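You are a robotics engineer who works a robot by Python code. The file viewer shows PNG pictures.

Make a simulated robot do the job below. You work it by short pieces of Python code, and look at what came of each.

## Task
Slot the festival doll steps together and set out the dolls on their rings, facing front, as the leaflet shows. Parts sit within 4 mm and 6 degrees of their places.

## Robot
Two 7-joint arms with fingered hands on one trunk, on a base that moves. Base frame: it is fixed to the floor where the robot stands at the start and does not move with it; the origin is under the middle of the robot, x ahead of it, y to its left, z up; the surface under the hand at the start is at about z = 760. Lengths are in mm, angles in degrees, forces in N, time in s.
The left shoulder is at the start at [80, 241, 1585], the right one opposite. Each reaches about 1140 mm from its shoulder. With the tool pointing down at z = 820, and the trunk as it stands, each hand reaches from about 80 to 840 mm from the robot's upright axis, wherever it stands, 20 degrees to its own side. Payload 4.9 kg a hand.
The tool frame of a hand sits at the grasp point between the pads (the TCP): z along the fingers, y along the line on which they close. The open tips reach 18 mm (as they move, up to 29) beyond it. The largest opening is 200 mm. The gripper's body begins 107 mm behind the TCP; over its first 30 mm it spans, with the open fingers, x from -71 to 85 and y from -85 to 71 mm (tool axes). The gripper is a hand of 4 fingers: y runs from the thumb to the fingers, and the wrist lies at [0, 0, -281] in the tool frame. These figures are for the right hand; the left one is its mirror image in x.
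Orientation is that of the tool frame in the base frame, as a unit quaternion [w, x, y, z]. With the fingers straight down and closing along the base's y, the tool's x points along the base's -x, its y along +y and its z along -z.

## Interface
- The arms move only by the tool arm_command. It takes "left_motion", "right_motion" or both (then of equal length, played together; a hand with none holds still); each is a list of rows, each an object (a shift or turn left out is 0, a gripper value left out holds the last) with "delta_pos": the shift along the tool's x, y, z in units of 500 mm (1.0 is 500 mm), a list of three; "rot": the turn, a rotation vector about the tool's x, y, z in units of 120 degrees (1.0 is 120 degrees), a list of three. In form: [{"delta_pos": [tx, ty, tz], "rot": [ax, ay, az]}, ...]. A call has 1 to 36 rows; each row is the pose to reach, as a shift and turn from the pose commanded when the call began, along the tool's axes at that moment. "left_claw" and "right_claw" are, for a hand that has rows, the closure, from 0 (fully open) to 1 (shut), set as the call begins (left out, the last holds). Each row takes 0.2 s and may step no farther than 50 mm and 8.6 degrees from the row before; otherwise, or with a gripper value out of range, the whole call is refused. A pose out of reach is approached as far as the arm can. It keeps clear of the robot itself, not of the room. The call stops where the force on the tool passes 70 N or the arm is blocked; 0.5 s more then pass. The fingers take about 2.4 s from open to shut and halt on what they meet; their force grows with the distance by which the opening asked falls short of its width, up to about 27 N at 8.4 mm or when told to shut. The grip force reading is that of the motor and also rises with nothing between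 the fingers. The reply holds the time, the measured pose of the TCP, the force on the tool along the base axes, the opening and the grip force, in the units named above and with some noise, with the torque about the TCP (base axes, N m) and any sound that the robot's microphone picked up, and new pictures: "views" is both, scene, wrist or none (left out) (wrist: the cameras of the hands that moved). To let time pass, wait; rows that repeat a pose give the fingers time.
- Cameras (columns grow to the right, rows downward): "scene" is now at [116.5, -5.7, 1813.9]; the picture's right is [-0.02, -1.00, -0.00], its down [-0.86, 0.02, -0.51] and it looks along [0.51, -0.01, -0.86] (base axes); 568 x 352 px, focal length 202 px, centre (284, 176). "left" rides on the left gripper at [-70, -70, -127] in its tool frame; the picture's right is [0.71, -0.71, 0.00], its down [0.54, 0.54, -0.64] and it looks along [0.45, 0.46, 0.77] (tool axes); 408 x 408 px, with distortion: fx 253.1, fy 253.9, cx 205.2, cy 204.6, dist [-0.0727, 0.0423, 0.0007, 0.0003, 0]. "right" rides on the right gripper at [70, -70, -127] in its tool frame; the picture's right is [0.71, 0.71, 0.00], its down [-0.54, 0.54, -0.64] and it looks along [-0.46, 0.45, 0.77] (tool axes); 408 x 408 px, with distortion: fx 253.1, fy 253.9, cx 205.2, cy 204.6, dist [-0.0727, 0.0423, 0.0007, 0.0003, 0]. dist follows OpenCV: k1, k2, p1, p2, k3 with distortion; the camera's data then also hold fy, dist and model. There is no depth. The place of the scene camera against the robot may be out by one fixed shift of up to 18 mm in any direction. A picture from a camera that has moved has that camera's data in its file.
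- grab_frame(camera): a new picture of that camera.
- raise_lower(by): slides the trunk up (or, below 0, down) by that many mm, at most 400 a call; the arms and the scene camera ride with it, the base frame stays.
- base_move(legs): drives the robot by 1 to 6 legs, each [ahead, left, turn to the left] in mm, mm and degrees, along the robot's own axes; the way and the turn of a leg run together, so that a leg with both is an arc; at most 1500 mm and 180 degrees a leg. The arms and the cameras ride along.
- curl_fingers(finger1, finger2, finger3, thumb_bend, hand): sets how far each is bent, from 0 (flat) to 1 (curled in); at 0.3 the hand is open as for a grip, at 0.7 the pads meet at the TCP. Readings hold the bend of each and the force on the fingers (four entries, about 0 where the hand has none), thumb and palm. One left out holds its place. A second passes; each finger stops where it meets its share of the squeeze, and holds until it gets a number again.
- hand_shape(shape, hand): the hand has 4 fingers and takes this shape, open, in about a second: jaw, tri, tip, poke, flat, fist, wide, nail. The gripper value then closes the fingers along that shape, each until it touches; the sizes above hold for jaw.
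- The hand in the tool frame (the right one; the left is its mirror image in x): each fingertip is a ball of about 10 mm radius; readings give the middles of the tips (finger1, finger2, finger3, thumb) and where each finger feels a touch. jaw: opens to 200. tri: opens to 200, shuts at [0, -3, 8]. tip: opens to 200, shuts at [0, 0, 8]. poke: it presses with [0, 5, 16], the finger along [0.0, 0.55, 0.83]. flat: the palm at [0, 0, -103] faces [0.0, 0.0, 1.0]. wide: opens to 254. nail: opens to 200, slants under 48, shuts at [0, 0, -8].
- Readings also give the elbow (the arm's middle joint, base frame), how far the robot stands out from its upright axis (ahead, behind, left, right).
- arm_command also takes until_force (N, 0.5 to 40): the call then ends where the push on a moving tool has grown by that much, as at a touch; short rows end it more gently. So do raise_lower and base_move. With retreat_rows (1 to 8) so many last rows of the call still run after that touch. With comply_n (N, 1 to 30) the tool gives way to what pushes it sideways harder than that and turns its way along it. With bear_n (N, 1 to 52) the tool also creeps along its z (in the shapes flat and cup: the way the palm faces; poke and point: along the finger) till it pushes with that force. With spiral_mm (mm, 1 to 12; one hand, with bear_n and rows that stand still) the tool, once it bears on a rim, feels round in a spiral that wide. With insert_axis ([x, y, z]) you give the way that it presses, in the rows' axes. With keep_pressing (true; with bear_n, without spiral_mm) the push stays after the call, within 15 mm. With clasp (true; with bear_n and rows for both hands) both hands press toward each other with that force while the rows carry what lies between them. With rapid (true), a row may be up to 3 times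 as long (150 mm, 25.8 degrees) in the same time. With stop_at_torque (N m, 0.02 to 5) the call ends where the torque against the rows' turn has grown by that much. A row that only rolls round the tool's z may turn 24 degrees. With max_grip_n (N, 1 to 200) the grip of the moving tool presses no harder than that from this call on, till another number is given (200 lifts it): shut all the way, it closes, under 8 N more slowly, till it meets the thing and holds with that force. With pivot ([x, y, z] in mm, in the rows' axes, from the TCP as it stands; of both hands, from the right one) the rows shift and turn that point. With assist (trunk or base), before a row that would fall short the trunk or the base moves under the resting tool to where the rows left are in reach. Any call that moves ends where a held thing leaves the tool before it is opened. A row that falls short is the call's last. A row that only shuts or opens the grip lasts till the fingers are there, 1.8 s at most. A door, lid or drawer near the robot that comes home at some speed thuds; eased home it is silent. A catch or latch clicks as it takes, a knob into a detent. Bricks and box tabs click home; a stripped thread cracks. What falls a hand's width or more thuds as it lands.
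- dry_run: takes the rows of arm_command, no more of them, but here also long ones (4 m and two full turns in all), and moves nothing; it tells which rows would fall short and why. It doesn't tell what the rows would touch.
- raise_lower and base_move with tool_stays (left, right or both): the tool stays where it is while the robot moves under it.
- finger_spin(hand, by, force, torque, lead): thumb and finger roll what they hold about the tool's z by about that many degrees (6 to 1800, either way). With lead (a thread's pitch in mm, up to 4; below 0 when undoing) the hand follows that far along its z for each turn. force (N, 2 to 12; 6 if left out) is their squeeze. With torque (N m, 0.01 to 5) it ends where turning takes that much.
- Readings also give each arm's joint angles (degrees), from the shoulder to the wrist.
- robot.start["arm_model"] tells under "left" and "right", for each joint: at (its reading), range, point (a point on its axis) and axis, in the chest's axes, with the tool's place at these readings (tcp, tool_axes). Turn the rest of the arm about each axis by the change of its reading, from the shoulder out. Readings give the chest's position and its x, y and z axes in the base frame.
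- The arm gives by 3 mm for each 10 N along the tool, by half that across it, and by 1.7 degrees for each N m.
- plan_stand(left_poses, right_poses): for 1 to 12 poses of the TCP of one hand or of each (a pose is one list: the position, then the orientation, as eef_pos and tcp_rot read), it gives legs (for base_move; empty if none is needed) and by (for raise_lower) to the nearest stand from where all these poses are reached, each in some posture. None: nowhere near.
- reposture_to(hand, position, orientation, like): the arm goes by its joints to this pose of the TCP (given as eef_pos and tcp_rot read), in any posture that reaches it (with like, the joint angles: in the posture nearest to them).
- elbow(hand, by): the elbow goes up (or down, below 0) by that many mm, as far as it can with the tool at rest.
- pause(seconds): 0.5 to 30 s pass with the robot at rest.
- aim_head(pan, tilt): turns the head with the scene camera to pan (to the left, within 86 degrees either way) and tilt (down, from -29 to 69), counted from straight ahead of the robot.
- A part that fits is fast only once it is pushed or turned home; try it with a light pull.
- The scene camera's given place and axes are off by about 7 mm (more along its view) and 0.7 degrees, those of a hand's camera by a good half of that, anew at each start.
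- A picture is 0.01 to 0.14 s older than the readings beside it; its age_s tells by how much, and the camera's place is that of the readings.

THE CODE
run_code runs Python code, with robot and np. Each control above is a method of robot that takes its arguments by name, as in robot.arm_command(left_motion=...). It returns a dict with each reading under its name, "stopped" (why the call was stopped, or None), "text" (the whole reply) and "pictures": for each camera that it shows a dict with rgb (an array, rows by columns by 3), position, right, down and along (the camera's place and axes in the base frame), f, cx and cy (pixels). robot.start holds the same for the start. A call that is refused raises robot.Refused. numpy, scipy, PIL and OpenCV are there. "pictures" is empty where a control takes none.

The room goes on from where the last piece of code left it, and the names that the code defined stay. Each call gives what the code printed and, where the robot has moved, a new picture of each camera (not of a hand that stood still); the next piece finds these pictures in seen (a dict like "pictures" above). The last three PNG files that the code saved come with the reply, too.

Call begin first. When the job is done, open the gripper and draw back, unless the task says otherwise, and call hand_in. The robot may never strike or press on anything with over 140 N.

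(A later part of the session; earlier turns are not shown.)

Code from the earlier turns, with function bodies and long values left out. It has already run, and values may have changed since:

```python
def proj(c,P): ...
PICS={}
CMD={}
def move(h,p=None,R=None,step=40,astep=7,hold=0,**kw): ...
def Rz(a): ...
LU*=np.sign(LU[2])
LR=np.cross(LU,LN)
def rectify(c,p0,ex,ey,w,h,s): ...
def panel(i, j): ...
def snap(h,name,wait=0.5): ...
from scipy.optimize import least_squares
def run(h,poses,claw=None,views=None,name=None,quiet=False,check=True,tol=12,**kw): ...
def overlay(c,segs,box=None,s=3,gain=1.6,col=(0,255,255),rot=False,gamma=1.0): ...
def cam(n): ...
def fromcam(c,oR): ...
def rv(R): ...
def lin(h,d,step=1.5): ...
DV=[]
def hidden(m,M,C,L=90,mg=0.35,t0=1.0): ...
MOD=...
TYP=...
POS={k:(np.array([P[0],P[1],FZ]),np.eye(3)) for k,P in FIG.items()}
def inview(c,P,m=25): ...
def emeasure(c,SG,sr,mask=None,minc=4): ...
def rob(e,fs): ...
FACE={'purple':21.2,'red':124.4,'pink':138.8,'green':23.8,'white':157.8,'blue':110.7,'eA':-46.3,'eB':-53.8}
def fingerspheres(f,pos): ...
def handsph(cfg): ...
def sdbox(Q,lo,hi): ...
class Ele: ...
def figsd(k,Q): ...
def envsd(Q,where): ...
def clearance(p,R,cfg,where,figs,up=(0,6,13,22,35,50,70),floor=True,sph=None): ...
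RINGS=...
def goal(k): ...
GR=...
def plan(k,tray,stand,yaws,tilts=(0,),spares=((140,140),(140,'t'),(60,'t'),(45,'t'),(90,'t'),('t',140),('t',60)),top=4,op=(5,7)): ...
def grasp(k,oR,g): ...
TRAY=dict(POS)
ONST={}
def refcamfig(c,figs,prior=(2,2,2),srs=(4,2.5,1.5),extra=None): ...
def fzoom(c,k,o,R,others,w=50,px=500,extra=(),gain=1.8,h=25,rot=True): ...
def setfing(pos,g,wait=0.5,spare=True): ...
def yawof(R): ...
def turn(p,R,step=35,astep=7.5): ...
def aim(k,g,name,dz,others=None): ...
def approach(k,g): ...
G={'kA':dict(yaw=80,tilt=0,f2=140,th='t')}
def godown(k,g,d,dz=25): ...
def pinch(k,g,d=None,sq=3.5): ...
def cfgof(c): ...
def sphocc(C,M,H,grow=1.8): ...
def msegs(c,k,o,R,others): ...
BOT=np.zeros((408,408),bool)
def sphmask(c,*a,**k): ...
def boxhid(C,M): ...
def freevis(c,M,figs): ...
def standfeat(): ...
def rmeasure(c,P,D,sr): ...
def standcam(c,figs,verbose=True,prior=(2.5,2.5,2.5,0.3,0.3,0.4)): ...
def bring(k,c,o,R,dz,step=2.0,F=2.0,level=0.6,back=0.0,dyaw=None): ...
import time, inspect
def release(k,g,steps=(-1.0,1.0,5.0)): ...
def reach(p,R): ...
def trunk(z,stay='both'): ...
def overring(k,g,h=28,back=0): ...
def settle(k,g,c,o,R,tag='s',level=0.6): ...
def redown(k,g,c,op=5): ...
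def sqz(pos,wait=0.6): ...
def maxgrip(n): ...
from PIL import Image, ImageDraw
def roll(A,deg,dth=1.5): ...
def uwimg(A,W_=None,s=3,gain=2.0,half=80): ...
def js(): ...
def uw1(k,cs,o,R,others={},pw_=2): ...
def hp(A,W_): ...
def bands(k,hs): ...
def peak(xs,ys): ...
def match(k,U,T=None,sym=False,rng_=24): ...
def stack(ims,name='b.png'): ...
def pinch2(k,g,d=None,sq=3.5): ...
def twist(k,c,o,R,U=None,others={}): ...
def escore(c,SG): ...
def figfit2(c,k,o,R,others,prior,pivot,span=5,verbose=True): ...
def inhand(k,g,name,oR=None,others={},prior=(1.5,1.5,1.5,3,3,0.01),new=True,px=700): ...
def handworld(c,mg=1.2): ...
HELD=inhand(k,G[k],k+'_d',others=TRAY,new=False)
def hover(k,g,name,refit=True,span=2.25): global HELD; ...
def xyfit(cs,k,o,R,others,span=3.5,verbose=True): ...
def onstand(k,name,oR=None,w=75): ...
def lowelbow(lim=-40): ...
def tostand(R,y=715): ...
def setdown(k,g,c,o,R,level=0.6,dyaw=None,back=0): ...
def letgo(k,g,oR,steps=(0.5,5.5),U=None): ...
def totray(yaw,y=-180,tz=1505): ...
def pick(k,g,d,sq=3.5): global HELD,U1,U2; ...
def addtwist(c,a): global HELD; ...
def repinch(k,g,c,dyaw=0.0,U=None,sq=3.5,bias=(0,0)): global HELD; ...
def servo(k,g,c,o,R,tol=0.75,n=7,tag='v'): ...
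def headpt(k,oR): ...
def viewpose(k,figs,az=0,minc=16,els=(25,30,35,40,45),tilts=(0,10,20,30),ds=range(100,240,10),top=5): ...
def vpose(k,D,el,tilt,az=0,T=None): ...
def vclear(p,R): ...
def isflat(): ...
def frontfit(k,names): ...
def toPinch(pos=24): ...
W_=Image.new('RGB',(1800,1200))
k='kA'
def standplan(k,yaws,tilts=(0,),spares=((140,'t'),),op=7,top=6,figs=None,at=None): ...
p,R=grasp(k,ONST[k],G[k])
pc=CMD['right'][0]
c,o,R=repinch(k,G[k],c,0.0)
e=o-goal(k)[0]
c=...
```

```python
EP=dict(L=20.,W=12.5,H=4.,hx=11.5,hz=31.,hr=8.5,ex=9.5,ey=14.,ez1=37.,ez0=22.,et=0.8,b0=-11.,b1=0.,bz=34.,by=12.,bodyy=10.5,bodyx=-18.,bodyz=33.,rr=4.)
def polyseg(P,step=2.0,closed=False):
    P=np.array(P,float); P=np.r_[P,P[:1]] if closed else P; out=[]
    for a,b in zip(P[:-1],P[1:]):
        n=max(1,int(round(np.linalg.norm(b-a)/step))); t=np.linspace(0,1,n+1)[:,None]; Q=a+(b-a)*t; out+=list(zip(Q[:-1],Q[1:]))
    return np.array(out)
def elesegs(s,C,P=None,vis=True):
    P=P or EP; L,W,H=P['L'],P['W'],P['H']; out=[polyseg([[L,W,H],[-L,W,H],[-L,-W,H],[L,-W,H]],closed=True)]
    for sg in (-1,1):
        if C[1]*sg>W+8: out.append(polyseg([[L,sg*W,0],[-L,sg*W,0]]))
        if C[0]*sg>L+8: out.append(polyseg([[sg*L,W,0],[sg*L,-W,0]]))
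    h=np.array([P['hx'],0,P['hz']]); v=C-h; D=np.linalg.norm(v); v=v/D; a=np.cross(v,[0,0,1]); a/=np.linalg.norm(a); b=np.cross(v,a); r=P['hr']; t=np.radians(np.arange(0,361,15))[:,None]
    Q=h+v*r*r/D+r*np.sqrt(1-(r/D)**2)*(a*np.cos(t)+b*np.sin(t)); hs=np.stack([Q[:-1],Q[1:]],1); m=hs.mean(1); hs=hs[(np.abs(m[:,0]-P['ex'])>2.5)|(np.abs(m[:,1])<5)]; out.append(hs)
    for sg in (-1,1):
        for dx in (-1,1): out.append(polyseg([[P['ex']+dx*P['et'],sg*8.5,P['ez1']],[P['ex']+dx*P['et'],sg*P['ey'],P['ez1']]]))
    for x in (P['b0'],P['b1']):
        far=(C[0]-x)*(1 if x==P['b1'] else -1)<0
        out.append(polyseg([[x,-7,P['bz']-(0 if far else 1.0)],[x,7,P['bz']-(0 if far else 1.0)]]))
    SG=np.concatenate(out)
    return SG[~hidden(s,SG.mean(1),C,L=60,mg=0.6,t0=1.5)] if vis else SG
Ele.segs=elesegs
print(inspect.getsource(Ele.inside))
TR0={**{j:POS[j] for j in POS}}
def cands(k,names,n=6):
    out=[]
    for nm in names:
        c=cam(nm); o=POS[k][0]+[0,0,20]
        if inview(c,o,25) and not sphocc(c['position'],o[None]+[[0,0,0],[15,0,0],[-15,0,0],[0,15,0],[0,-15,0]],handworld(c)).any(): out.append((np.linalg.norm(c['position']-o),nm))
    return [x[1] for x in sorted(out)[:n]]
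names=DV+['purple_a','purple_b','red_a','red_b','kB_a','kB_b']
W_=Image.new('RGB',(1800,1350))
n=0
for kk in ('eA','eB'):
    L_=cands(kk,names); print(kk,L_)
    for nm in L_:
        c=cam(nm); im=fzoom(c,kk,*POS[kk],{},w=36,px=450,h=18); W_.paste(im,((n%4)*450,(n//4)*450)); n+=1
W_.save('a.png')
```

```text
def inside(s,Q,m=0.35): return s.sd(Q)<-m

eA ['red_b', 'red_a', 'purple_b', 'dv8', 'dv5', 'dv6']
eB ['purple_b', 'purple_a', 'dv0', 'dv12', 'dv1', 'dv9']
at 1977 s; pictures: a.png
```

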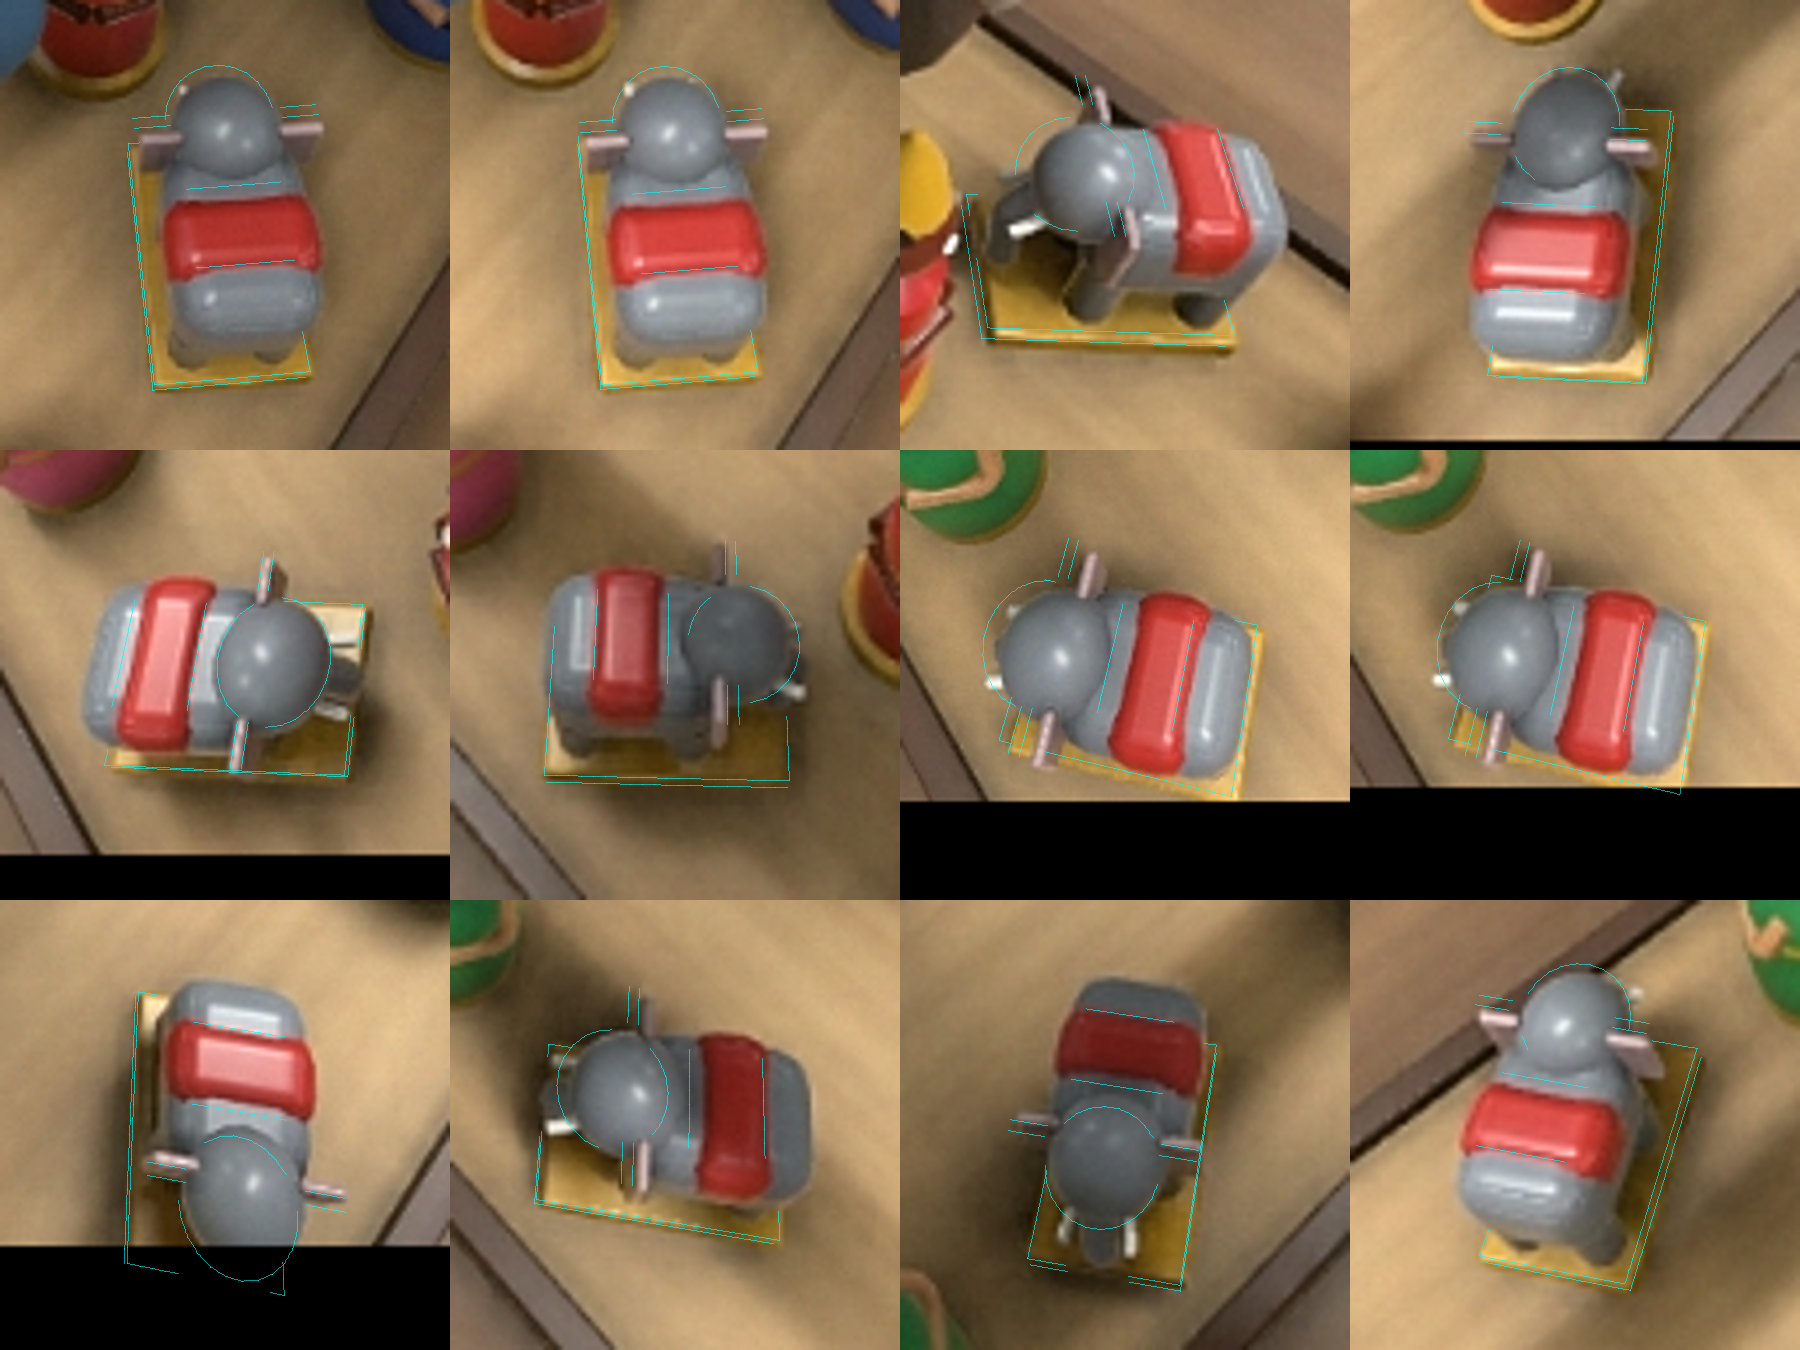

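```python
EP=dict(L=20.,W=12.5,H=4.,hx=10.5,hz=30.5,hr=8.4,ex=8.,ey=14.,ez1=35.5,et=0.8,b0=-11.8,b1=-1.2,bz=33.8,by=11.8,br=2.5,y=11.,x0=-18.,x1=9.,z0=15.,z1=33.,rr=4.5)
def lseg(a,b,n):
    a,b=np.array(a,float),np.array(b,float); Q=a+(b-a)*np.linspace(0,1,n+1)[:,None]; return np.stack([Q[:-1],Q[1:]],1)
def rboxsil(C,lo,hi,r,ns,edges):
    lo,hi=np.array(lo)+r,np.array(hi)-r; out=[];ok=[]
    for ax,s1,s2 in edges:
        j,l=[i for i in range(3) if i!=ax]; a=lo.copy(); a[j]=hi[j] if s1>0 else lo[j]; a[l]=hi[l] if s2>0 else lo[l]; b=a.copy(); b[ax]=hi[ax]
        v=C-a; v[ax]=0; D=np.linalg.norm(v); v/=D; e=np.zeros(3); e[ax]=1; n=np.cross(e,v); w=np.zeros(3); w[j]=s1; w[l]=s2; n*=np.sign(n@w+1e-9); n=n*np.sqrt(1-(r/D)**2)+v*r/D
        out.append(lseg(a+r*n,b+r*n,ns[ax])); ok+=[n[j]*s1>-0.03 and n[l]*s2>-0.03]*ns[ax]
    return np.concatenate(out),np.array(ok)
def sdr(Q,lo,hi,r): return sdbox(Q,np.array(lo)+r,np.array(hi)-r)-r
def elein(Q,P,mg):
    return np.min([sdbox(Q,[-P['L'],-P['W'],0],[P['L'],P['W'],P['H']]),sdr(Q,[P['x0'],-P['y'],P['z0']],[P['x1'],P['y'],P['z1']],P['rr']),sdr(Q,[P['b0'],-P['by'],21],[P['b1'],P['by'],P['bz']],P['br']),np.linalg.norm(Q-[P['hx'],0,P['hz']],axis=-1)-P['hr'],
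        sdbox(Q,[P['ex']-1,-P['ey'],22],[P['ex']+1,P['ey'],P['ez1']]),sdbox(Q,[15,-5.5,9],[21,5.5,28]),sdbox(Q,[-16,-10,0],[7,10,17])],0)<-mg
def eleall(C,P):
    L,W,H=P['L'],P['W'],P['H']; out=[];ok=[]
    def add(s,o=True): out.append(s); ok.append(np.broadcast_to(o,len(s)))
    for sg in (-1,1):
        add(lseg([L,sg*W,H],[-L,sg*W,H],18),C[1]*sg<W or C[1]*sg>W+0.25*C[2]); add(lseg([sg*L,W,H],[sg*L,-W,H],12),C[0]*sg<L or C[0]*sg>L+0.25*C[2])
        add(lseg([L,sg*W,0],[-L,sg*W,0],18),C[1]*sg>W); add(lseg([sg*L,W,0],[sg*L,-W,0],12),C[0]*sg>L)
    h=np.array([P['hx'],0,P['hz']]); v=C-h; D=np.linalg.norm(v); v=v/D; a=np.cross(v,[0,0,1]); a/=np.linalg.norm(a); b=np.cross(v,a); r=P['hr']; t=np.radians(np.arange(0,361,12))[:,None]
    Q=h+v*r*r/D+r*np.sqrt(1-(r/D)**2)*(a*np.cos(t)+b*np.sin(t)); hs=np.stack([Q[:-1],Q[1:]],1); m=hs.mean(1); add(hs,(np.abs(m[:,0]-P['ex'])>2.5)|(np.abs(m[:,1])<5))
    fs=-np.sign(C[0]-P['ex'])
    for sg in (-1,1): add(lseg([P['ex']+fs*P['et'],sg*9.5,P['ez1']],[P['ex']+fs*P['et'],sg*(P['ey']-0.5),P['ez1']],3))
    add(*rboxsil(C,[P['x0'],-P['y'],P['z0']],[P['x1'],P['y'],P['z1']],P['rr'],(9,7,4),[(1,-1,1),(1,-1,-1),(0,1,1),(0,-1,1),(0,1,-1),(0,-1,-1),(2,-1,1),(2,-1,-1)]))
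    m=out[-1].mean(1); ok[-1]=ok[-1]&((m[:,0]<P['b0']-1.5)|(m[:,0]>P['b1']+1.5)|(m[:,2]<20))&(m[:,0]<4)
    add(*rboxsil(C,[P['b0'],-P['by'],21],[P['b1'],P['by'],P['bz']],P['br'],(3,7,3),[(0,1,1),(0,-1,1)]))
    for x in ('b0','b1'): add(lseg([P[x],-6,P['z1']],[P[x],6,P['z1']],7),(C[0]-P[x])*(1 if x=='b1' else -1)>-0.35*C[2])
    return np.concatenate(out),np.concatenate(ok)
def elevis(C,P):
    SG,ok=eleall(C,P); M=SG.mean(1); d=C-M; d/=np.linalg.norm(d,axis=1)[:,None]; Q=M[:,None]+d[:,None]*np.arange(2.0,55,1.0)[None,:,None]
    hid=elein(Q,P,0.5).any(1); low=M[:,2]<5; hid[low]|=elein(Q[low][:,6:],P,-1.0).any(1); return SG,ok&~hid
def _segs(s,C): SG,ok=elevis(C,EP); return SG[ok]
Ele.segs=_segs
LATH={j:v for j,v in POS.items() if TYP[j]!='ele'}
EV={}
for kk in ('eA','eB'):
    EV[kk]=[]
    for nm in cands(kk,names,14):
        L_={j:v for j,v in LATH.items() if not(j=='kA' and not nm.startswith('dv')) and not(j=='kB' and nm[:3] in('pur','red')) and not(j=='purple' and nm[:3]=='red')}
        EV[kk].append((nm,refcamfig(cam(nm),L_),L_))
keys=list(EP); P0=np.array([EP[q] for q in keys]); views=[(kk,c,L_) for kk in EV for nm,c,L_ in EV[kk]]; x=np.zeros(len(keys)+6+2*len(views))
def unp(x):
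    P=dict(zip(keys,P0+x[:len(keys)])); n=len(keys); ps={kk:(POS[kk][0]+[x[n+3*i],x[n+3*i+1],0],POS[kk][1]@Rz(x[n+3*i+2])) for i,kk in enumerate(('eA','eB'))}; return P,ps,x[n+6:].reshape(-1,2)
for sr in (3.5,2.5,2,1.5,1.25):
    P,ps,sh=unp(x); OB=[]
    for (kk,c,L_),s in zip(views,sh):
        o,R=ps[kk]; o=o+s[0]*np.array(c['right'])+s[1]*np.array(c['down']); SG,ok=elevis(R.T@(c['position']-o),P); M=o+SG.mean(1)@R.T
        for j,(oj,Rj) in L_.items():
            if np.linalg.norm(oj-o)<120: ok&=~hidden(MOD[TYP[j]],(M-oj)@Rj,Rj.T@(c['position']-oj),L=170,mg=-1.5)
        ok&=~sphocc(c['position'],M,handworld(c)); I=np.nonzero(ok)[0]; J,uv,nn=emeasure(c,o+SG[I]@R.T,sr,BOT); OB.append((I[J],uv,nn))
    def e(x):
        P,ps,sh=unp(x); E=[]
        for (kk,c,L_),s,(I,uv,nn) in zip(views,sh,OB):
            if len(I)==0: continue
            o,R=ps[kk]; o=o+s[0]*np.array(c['right'])+s[1]*np.array(c['down']); SG,_=eleall(R.T@(c['position']-o),P); E.append(((proj(c,o+SG[I].mean(1)@R.T)-uv)*nn).sum(1))
        return np.concatenate(E)
    pr=np.r_[[1.0]*len(keys),[3.]*6,[0.3]*(2*len(views))]
    x=least_squares(lambda x:np.r_[rob(e(x),max(0.4,0.25*sr)),x/pr],x,max_nfev=6).x; print(sr,np.median(np.abs(e(x))).round(2),len(e(x)))
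P,ps,sh=unp(x); print({a:round(float(b),1) for a,b in P.items()},x[len(keys):len(keys)+6].round(1),np.abs(sh).max().round(1))
EP=P; POS.update(ps); TRAY.update(ps)
W_=Image.new('RGB',(1800,1350)); n=0
for kk in EV:
    for nm,c,L_ in EV[kk][:6]: W_.paste(fzoom(c,kk,*POS[kk],{},w=36,px=450,h=18),((n%4)*450,(n//4)*450)); n+=1
W_.save('a.png')
```

```text
cam shift [ 1.1 -0.3  0.2] from 6 figures
cam shift [ 1.  -0.7 -0.9] from 6 figures
cam shift [ 0.3 -2.   0.9] from 6 figures
cam shift [ 0.3  0.4 -0.1] from 7 figures
cam shift [-0.6  1.1  0.8] from 7 figures
cam shift [-0.3 -0.6  1. ] from 7 figures
cam shift [ 0.2 -1.1 -0.2] from 7 figures
cam shift [ 1.2 -0.5  0.5] from 7 figures
cam shift [0.7 0.6 0.8] from 9 figures
cam shift [-0.3  0.3 -0.4] from 10 figures
cam shift [-0.7 -0.5  0.9] from 6 figures
cam shift [ 0.8 -0.2  0.1] from 10 figures
cam shift [-0.3 -0.1 -0.9] from 9 figures
cam shift [-0.8 -0.5 -0.7] from 10 figures
cam shift [ 0.3 -2.   0.9] from 6 figures
cam shift [ 0.2 -1.1 -0.2] from 7 figures
cam shift [-0.7 -0.5  0.9] from 6 figures
cam shift [ 0.4 -1.   0.8] from 7 figures
cam shift [-0.4 -0.3 -0. ] from 8 figures
cam shift [1.2 0.1 0.1] from 8 figures
cam shift [-0.6  1.1  0.8] from 7 figures
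cam shift [ 0.8 -0.2  0.1] from 10 figures
cam shift [ 0.6 -0.3 -0. ] from 10 figures
cam shift [-0.7 -0.6  0.2] from 10 figures
cam shift [0.7 0.6 0.8] from 9 figures
cam shift [ 0.3  0.4 -0.1] from 7 figures
cam shift [-0.3 -0.6  1. ] from 7 figures
cam shift [-0.3 -0.1 -0.9] from 9 figures
3.5 0.35 2579
2.5 0.3 2631
2 0.25 2586
1.5 0.19 2462
1.25 0.17 2419
{'L': 19.8, 'W': 12.8, 'H': 4.2, 'hx': 10.2, 'hz': 30.8, 'hr': 8.9, 'ex': 8.9, 'ey': 14.0, 'ez1': 36.1, 'et': 0.2, 'b0': -10.8, 'b1': -1.1, 'bz': 33.6, 'by': 11.4, 'br': 2.8, 'y': 10.8, 'x0': -18.7, 'x1': 9.0, 'z0': 13.2, 'z1': 33.8, 'rr': 5.5} [-0.1 -0.  -0.7  0.1  0.2 -0.1] 0.3
at 1977 s; pictures: a.png
```

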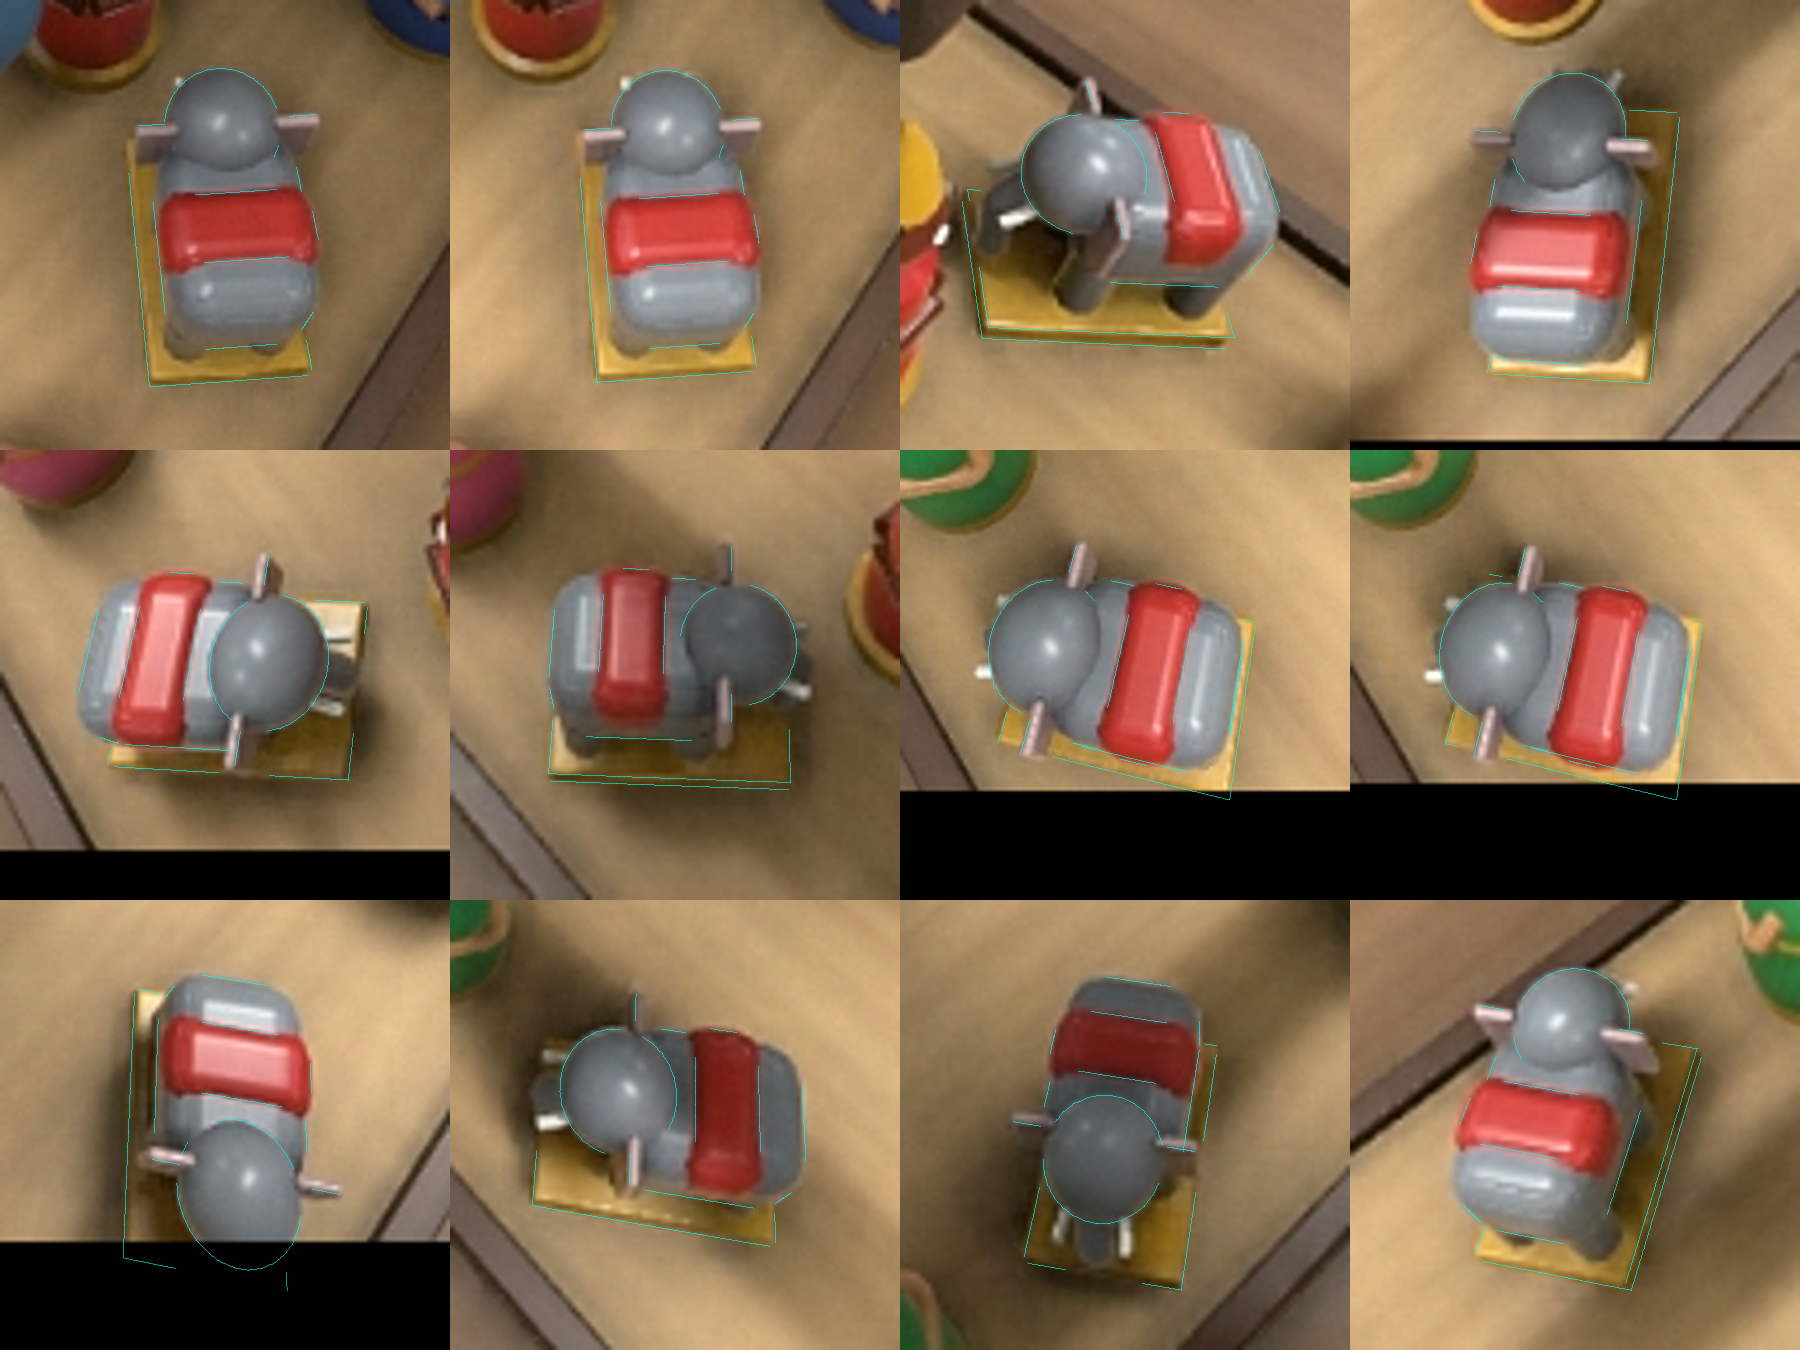

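```python
def _sd(s,Q):
    P=EP; return np.min([sdbox(Q,[-20,-12.8,0],[20,12.8,4.2]),sdr(Q,[-18.7,-10.8,13],[9,10.8,33.8],4),sdbox(Q,[-16,-10,0],[7,10,17]),sdr(Q,[-10.8,-11.5,21],[-1.1,11.5,34],2),np.linalg.norm(Q-[10.2,0,30.8],axis=-1)-8.9,sdbox(Q,[8,-14.3,21],[9.8,14.3,36.3]),sdbox(Q,[16,-5,9],[21,5,28])],0)
Ele.sd=_sd
GR['ele']=((-4.5,0,26),11.2)
for kk in ('eA','eB'):
    print(kk,RINGS[kk],FACE[kk])
    for x in plan(kk,TRAY,ONST,(-90,90),tilts=(-20,-15,-10,0,5,10,15,20),spares=((140,'t'),(100,'t'),(60,'t'),('t',140),('t',100),('t',60)),top=8): print(x)
```

```text
eA (1, 84) -46.3
(9.5, {'yaw': -90, 'tilt': 5, 'f2': 140, 'th': 't'}, 'rim', 9.5, 'kA', 10.4, 13.5)
(9.5, {'yaw': -90, 'tilt': 5, 'f2': 100, 'th': 't'}, 'rim', 9.5, 'kA', 10.4, 6.5)
(9.5, {'yaw': -90, 'tilt': 5, 'f2': 60, 'th': 't'}, 'rim', 9.5, 'kA', 10.4, 8.6)
(9.5, {'yaw': -90, 'tilt': 5, 'f2': 't', 'th': 140}, 'rim', 9.5, 'kA', 10.6, 13.5)
(9.4, {'yaw': 90, 'tilt': -10, 'f2': 140, 'th': 't'}, 'rim', 9.4, 'stand', 13.4, 13.4)
(9.4, {'yaw': -90, 'tilt': 10, 'f2': 100, 'th': 't'}, 'rim', 9.4, 'stand', 13.4, -2.4)
(9.4, {'yaw': -90, 'tilt': 10, 'f2': 60, 'th': 't'}, 'rim', 9.4, 'stand', 13.4, 3.3)
(9.4, {'yaw': -90, 'tilt': 10, 'f2': 't', 'th': 140}, 'rim', 9.4, 'stand', 13.4, 13.4)
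eB (1, -84) -53.8
(9.5, {'yaw': -90, 'tilt': 5, 'f2': 140, 'th': 't'}, 'rim', 9.5, 'kB', 10.4, 13.5)
(9.5, {'yaw': -90, 'tilt': 5, 'f2': 100, 'th': 't'}, 'rim', 9.5, 'kB', 10.4, 6.5)
(9.5, {'yaw': -90, 'tilt': 5, 'f2': 't', 'th': 140}, 'rim', 9.5, 'kB', 10.6, 13.5)
(9.4, {'yaw': -90, 'tilt': 10, 'f2': 140, 'th': 't'}, 'rim', 9.4, 'stand', 13.4, 9.9)
(9.4, {'yaw': 90, 'tilt': -10, 'f2': 140, 'th': 't'}, 'rim', 9.4, 'stand', 13.4, 13.4)
(9.4, {'yaw': -90, 'tilt': 10, 'f2': 100, 'th': 't'}, 'rim', 9.4, 'stand', 13.4, -2.4)
(9.4, {'yaw': -90, 'tilt': 10, 'f2': 't', 'th': 140}, 'rim', 9.4, 'stand', 13.4, 13.4)
(9.4, {'yaw': 90, 'tilt': -10, 'f2': 't', 'th': 140}, 'rim', 9.4, 'stand', 13.4, 9.9)
at 1977 s; pictures: none, as the robot has not moved
```

```python
def allclear(k,g,op=(6,7),tray=True,figs=None):
    r=GR[TYP[k]][1]+9; f=lambda D:{a:round(b) for a,b in D.items() if b<32}
    a=clearance(*grasp(k,TRAY[k],g),(r+op[0],g['f2'],r+op[0],g['th']),'tray',{j:v for j,v in TRAY.items()}) if tray else {}
    b=clearance(*grasp(k,goal(k),g),(r+op[1],g['f2'],r+op[1],g['th']),'stand',{**(figs or ONST),k:goal(k)})
    print(k,g,'tray',f(a),'stand',f(b),'yaws',round(yawof(grasp(k,POS[k],g)[1])),round(yawof(grasp(k,goal(k),g)[1])))
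for kk in ('eA','eB'):
    for g in (dict(yaw=90,tilt=-10,f2=140,th='t'),dict(yaw=90,tilt=-14,f2=140,th='t'),dict(yaw=90,tilt=-18,f2=140,th='t'),dict(yaw=-90,tilt=9,f2=140,th='t'),dict(yaw=-90,tilt=12,f2='t',th=140)): allclear(kk,g)
```

```text
eA {'yaw': 90, 'tilt': -10, 'f2': 140, 'th': 't'} tray {'floor': 13, 'rim': 9, 'pink': 14, 'blue': 27, 'eA': 5} stand {'stand': 13, 'kA': 14, 'eA': 6} yaws 43 -91
eA {'yaw': 90, 'tilt': -14, 'f2': 140, 'th': 't'} tray {'floor': 13, 'rim': 9, 'pink': 14, 'blue': 26, 'eA': 5} stand {'stand': 13, 'kA': 15, 'eA': 6} yaws 43 -91
eA {'yaw': 90, 'tilt': -18, 'f2': 140, 'th': 't'} tray {'floor': 13, 'rim': 9, 'pink': 14, 'blue': 25, 'eA': 5} stand {'stand': 13, 'kA': 16, 'eA': 6} yaws 43 -91
eA {'yaw': -90, 'tilt': 9, 'f2': 140, 'th': 't'} tray {'floor': 12, 'rim': 9, 'pink': 14, 'blue': 27, 'white': 4, 'green': 22, 'eA': 5} stand {'stand': 13, 'kA': 15, 'eA': 6} yaws -137 89
eA {'yaw': -90, 'tilt': 12, 'f2': 't', 'th': 140} tray {'floor': 13, 'rim': 9, 'pink': 14, 'blue': 27, 'eA': 5} stand {'stand': 13, 'kA': 15, 'eA': 6} yaws -137 89
eB {'yaw': 90, 'tilt': -10, 'f2': 140, 'th': 't'} tray {'floor': 13, 'rim': 9, 'green': 21, 'obowl': 28, 'eB': 5} stand {'stand': 13, 'kB': 14, 'eB': 6} yaws 36 -91
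eB {'yaw': 90, 'tilt': -14, 'f2': 140, 'th': 't'} tray {'floor': 13, 'rim': 9, 'green': 20, 'obowl': 28, 'eB': 5} stand {'stand': 13, 'kB': 15, 'eB': 6} yaws 36 -91
eB {'yaw': 90, 'tilt': -18, 'f2': 140, 'th': 't'} tray {'floor': 13, 'rim': 9, 'green': 18, 'obowl': 28, 'eB': 5} stand {'stand': 13, 'leaf': 31, 'kB': 16, 'eB': 6} yaws 36 -91
eB {'yaw': -90, 'tilt': 9, 'f2': 140, 'th': 't'} tray {'floor': 12, 'rim': 9, 'green': 21, 'obowl': 28, 'eB': 5} stand {'stand': 13, 'kB': 15, 'eB': 6} yaws -144 89
eB {'yaw': -90, 'tilt': 12, 'f2': 't', 'th': 140} tray {'floor': 13, 'rim': 9, 'green': 21, 'obowl': 28, 'eB': 5} stand {'stand': 13, 'kB': 15, 'eB': 6} yaws -144 89
at 1977 s; pictures: none, as the robot has not moved
```

```python
k='eA'; G['eA']=dict(yaw=90,tilt=-12,f2=140,th='t'); G['eB']=dict(G['eA'])
p,R=grasp(k,TRAY[k],G[k]); maxgrip(20); totray(yawof(R),y=-150); d,c=approach(k,G[k]); js()
```

```text
base [28.3, -126.5, -1.1] None L [ 697.7  135.3 1074.8] R [ 725.4 -313.4 1087.6]
joints [40.8, 81.6, -99.1, 97.4, 80.1, -81.9, -74.8] elbow [462.0, -631.2, 1434.6] chest 1507.1
fingers w=57.1 bend=[0.63, 0.0, 0.63, 0.99] tips=[[26.9, 0.4, 7.8], [0.0, 139.7, -10.3], [-26.2, 0.3, 8.0], [0.3, 33.7, -48.9]] ff=[0.0, 0.0, 0.0, 0.0, 0.0, 0.0]
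fingers w=57.3 bend=[0.63, 0.0, 0.63, 0.98] tips=[[26.9, 0.4, 7.8], [0.0, 139.7, -10.3], [-26.2, 0.3, 8.0], [0.2, 33.8, -49.4]] ff=[0.0, 0.1, 0.0, 0.0, 0.0, 0.0]
Traceback (most recent call last):
  File "code280", line 2, in <module>
    p,R=grasp(k,TRAY[k],G[k]); maxgrip(20); totray(yawof(R),y=-150); d,c=approach(k,G[k]); js()
                                                                         ~~~~~~~~^^^^^^^^
  File "code212", line 57, in approach
    return aim(k,g,k+'_a',25)
  File "code212", line 51, in aim
    c=refcamfig(cam(snap('right',name)),TRAY); o,R=figfit([c],k,*TRAY[k],TRAY,prior=(2,2,0.3,0.05,0.05,3 if TYP[k]=='ele' else 0.01),srs=(2.5,2,1.5))
                    ~~~~^^^^^^^^^^^^^^
  File "code23", line 7, in snap
    r=keep(robot.pause(seconds=wait)); c=dict(g(h)); c['tcp']=meas(h); c['base']=r['robot x, y, heading']; c['hand']=h; c['tips']=r[h+'_fingertips']; PICS[name]=c; return c
                                              ~^^^
TypeError: 'dict' object is not callable
at 1999 s; pictures: scene, right, left
```

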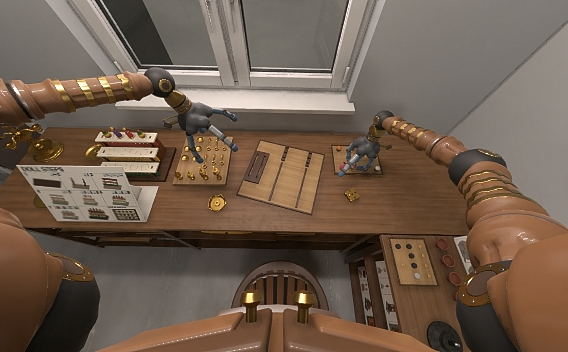

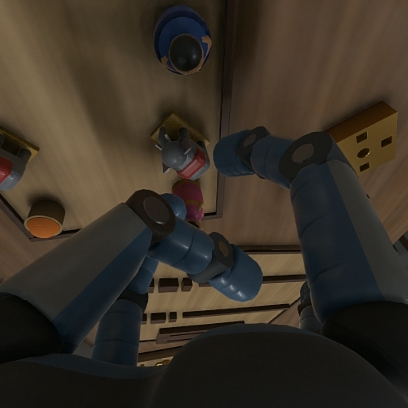

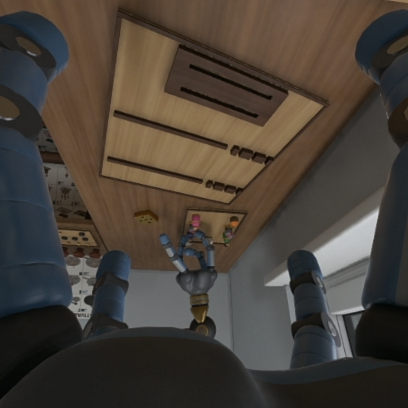

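```python
def grabpic(h): return robot.grab_frame(camera=h)['pictures'][h]
_src=inspect.getsource(snap).replace('g(h)','grabpic(h)'); exec(_src)
print([n for n in ['sp','res','tw','wt','sv','sc','up','rep','fine','side','both','vs','dry','st','sl','pz','pw','rv','ft','lin','path','cam','ray','tri','proj','down','rob','smooth','goal','roll','hp','peak','match','stack'] if not callable(globals()[n])])
d,c=aim(k,G[k],k+'_a',25)
```

```text
[]
cam shift [-1.3 -0.4  0.5] from 4 figures
eA fit [0.06, 0.23, -0.04, 0.0, -0.0, 0.27] n [97] med 0.17
off [ 3.7 -1.6 -1.3] turn [0.13, -0.2, 0.69]
at 1999 s; pictures: scene, a.png
```

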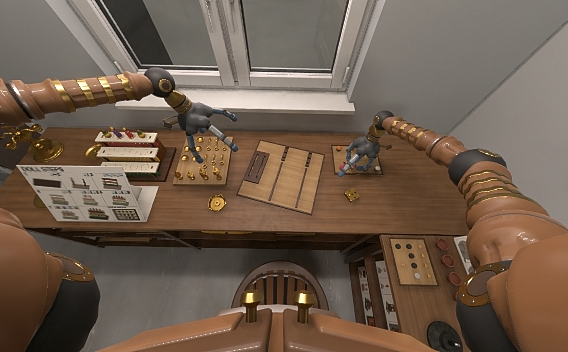

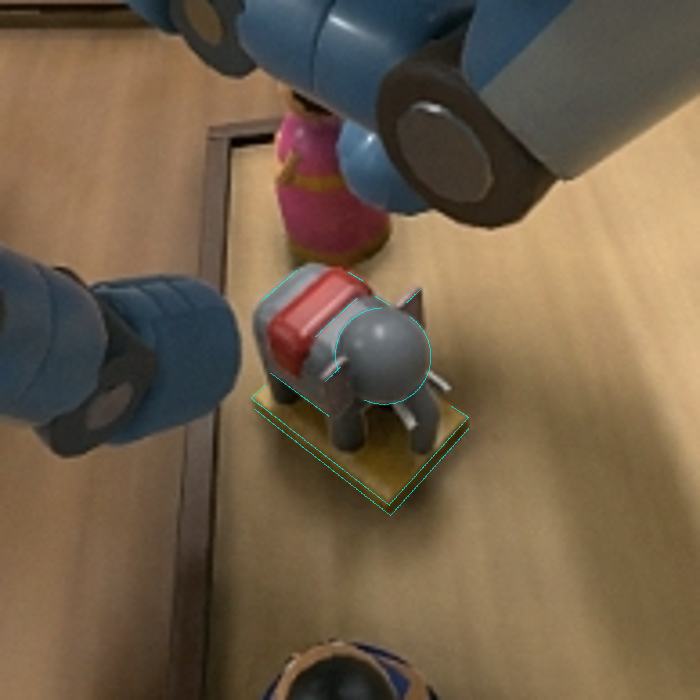

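```python
_inh=inhand
def inhand(k,g,name,**kw):
    if TYP[k]=='ele': kw.setdefault('prior',(1.5,1.5,1.5,3,3,3))
    return _inh(k,g,name,**kw)
run('right',lin('right',[d[0],d[1],0],1.0),quiet=True); d,c=aim(k,G[k],k+'_a',25)
pick(k,G[k],d); o,R=fromcam(cam(k+'_d'),HELD); print(rv(R@TRAY[k][1].T),(o-TRAY[k][0]).round(1))
```

```text
cam shift [-0.8  0.5  1.2] from 4 figures
eA fit [0.08, 0.19, -0.03, 0.0, 0.0, 0.35] n [94] med 0.18
off [-2.1  1.2 -0.6] turn [0.13, -0.2, 0.78]
cam shift [-1.   0.4 -0.5] from 4 figures
eA fit [0.04, 0.17, -0.03, 0.0, 0.0, 0.19] n [86] med 0.2
off [-0.3 -0.2  1.3] turn [0.13, -0.2, 0.62]
pos 21.7 0.0 0.0 [0.11, -0.01, -0.17] [22.5, 0.1, 8.8] [-22.7, 0.7, 8.1] None
pos 16.7 2.0 1.8 [0.25, -0.28, 0.41] [19.8, 0.1, 8.5] [-18.8, -1.4, 8.0] [[10.5, 0.3, 9.0], None, [-10.3, -1.2, 9.4], None]
eA fit [-0.09, 0.03, -0.08, -1.01, 0.01, 1.06] n [69] med 0.16
  coarse 0.25 0.25 score 2.74 -> 2.74 2.75
grip point in tool [-0.6  0.3 10.3] axis [ 0.3 -0. ] base z 778.1 [2.7, 0.0, 2.5, 0.1, 0.0, 0.0] [[11.0, 0.1, 8.9], None, [-11.3, 0.0, 9.0], None] [0.0, -0.31, 0.09]
[0.05, 0.32, 2.71] [-0.3  1.2 10.6]
at 2015 s; pictures: scene, right, a.png
```

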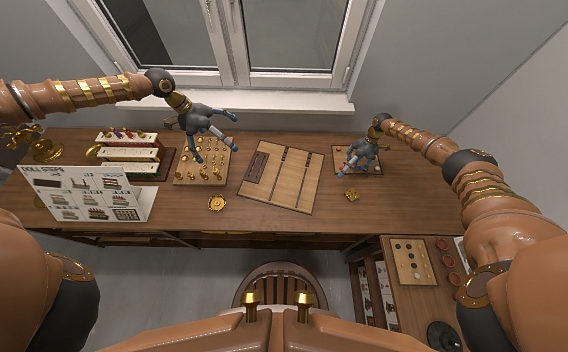

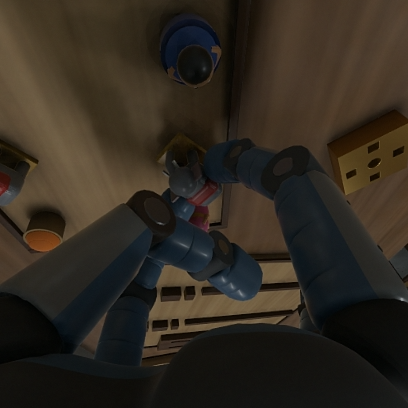

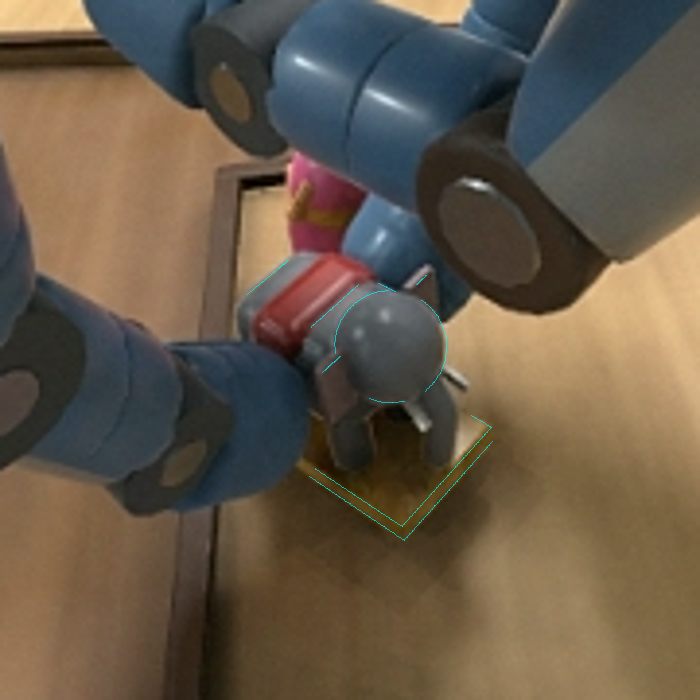

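```python
del TRAY[k]; tostand(grasp(k,goal(k),G[k])[1],y=715); overring(k,G[k],h=40,back=4); c,o,R=hover(k,G[k],k+'_e'); js()
```

```text
base [45.0, 723.3, -0.7] None L [ 712.6  992.  1074.3] R [ 770.3  562.8 1084.2]
fingers w=55.2 bend=[0.66, 0.0, 0.66, 1.0] tips=[[18.6, 0.1, 9.0], [0.0, 139.7, -10.3], [-19.4, 1.4, 8.9], [0.3, 34.7, -48.8]] ff=[2.6, 0.0, 2.6, 0.1, 0.0, 0.1]
joints [42.3, 71.3, -92.4, 102.5, 60.7, -85.6, 60.3] elbow [460.1, 226.0, 1361.6] chest 1507.6
base off [-4.  -1.4 38.4] turn [0.72, 1.34, 2.6] [2.7, 2.6] [-0.29, 0.36, -0.47] [18.6, 0.1, 9.0] [-19.4, 1.4, 8.9]
joints [20.9, 62.5, -95.4, 85.4, 50.9, -78.6, 69.6] elbow [504.8, 376.6, 1299.1] chest 1508.6
at 2040 s; pictures: scene, right, left, a.png
```

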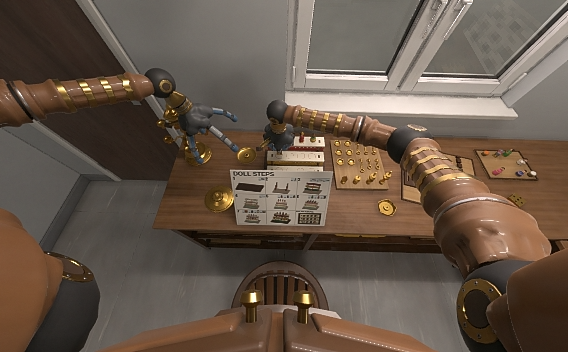

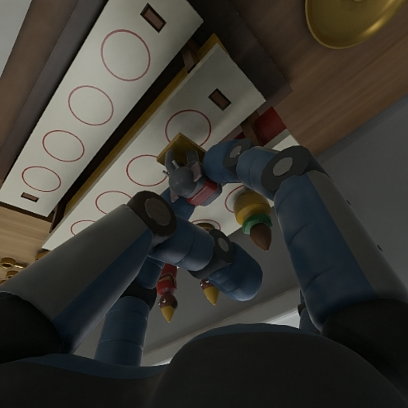

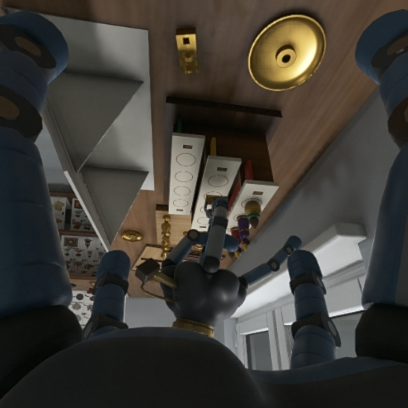

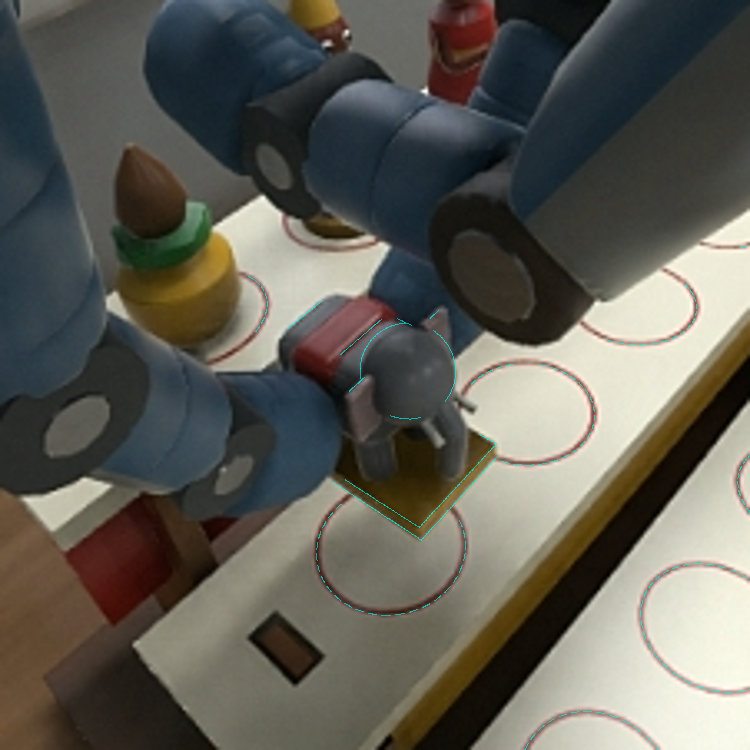

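```python
r=bring(k,c,o,R,15,back=1.5,dyaw=-1.6); assert not r['stopped']
c,o,R=hover(k,G[k],k+'_f'); cl=cam(snap('left','tmpl')); u,v=proj(cl,goal('kA')[0]+[-30,0,20])[0]; u,v=int(u),int(v)
overlay(cl,[],box=(u-60,v-60,u+60,v+60),s=6,gain=1.6,rot=True).save('b.png')
H=handworld(c,0); print({j:round(float((figsd(j,(H[:,:3]-oo)@RR)-H[:,3]).min()),1) for j,(oo,RR) in ONST.items()})
```

```text
base off [-0.4 -0.1 14.8] turn [0.69, 0.67, 1.37] [2.7, 2.6] [-0.34, -0.01, -0.12] [18.6, 0.1, 9.0] [-19.4, 1.4, 8.9]
{'kA': 26.3, 'kB': 108.9, 'purple': 37.2, 'red': 67.7}
at 2044 s; pictures: scene, right, a.png, b.png
```

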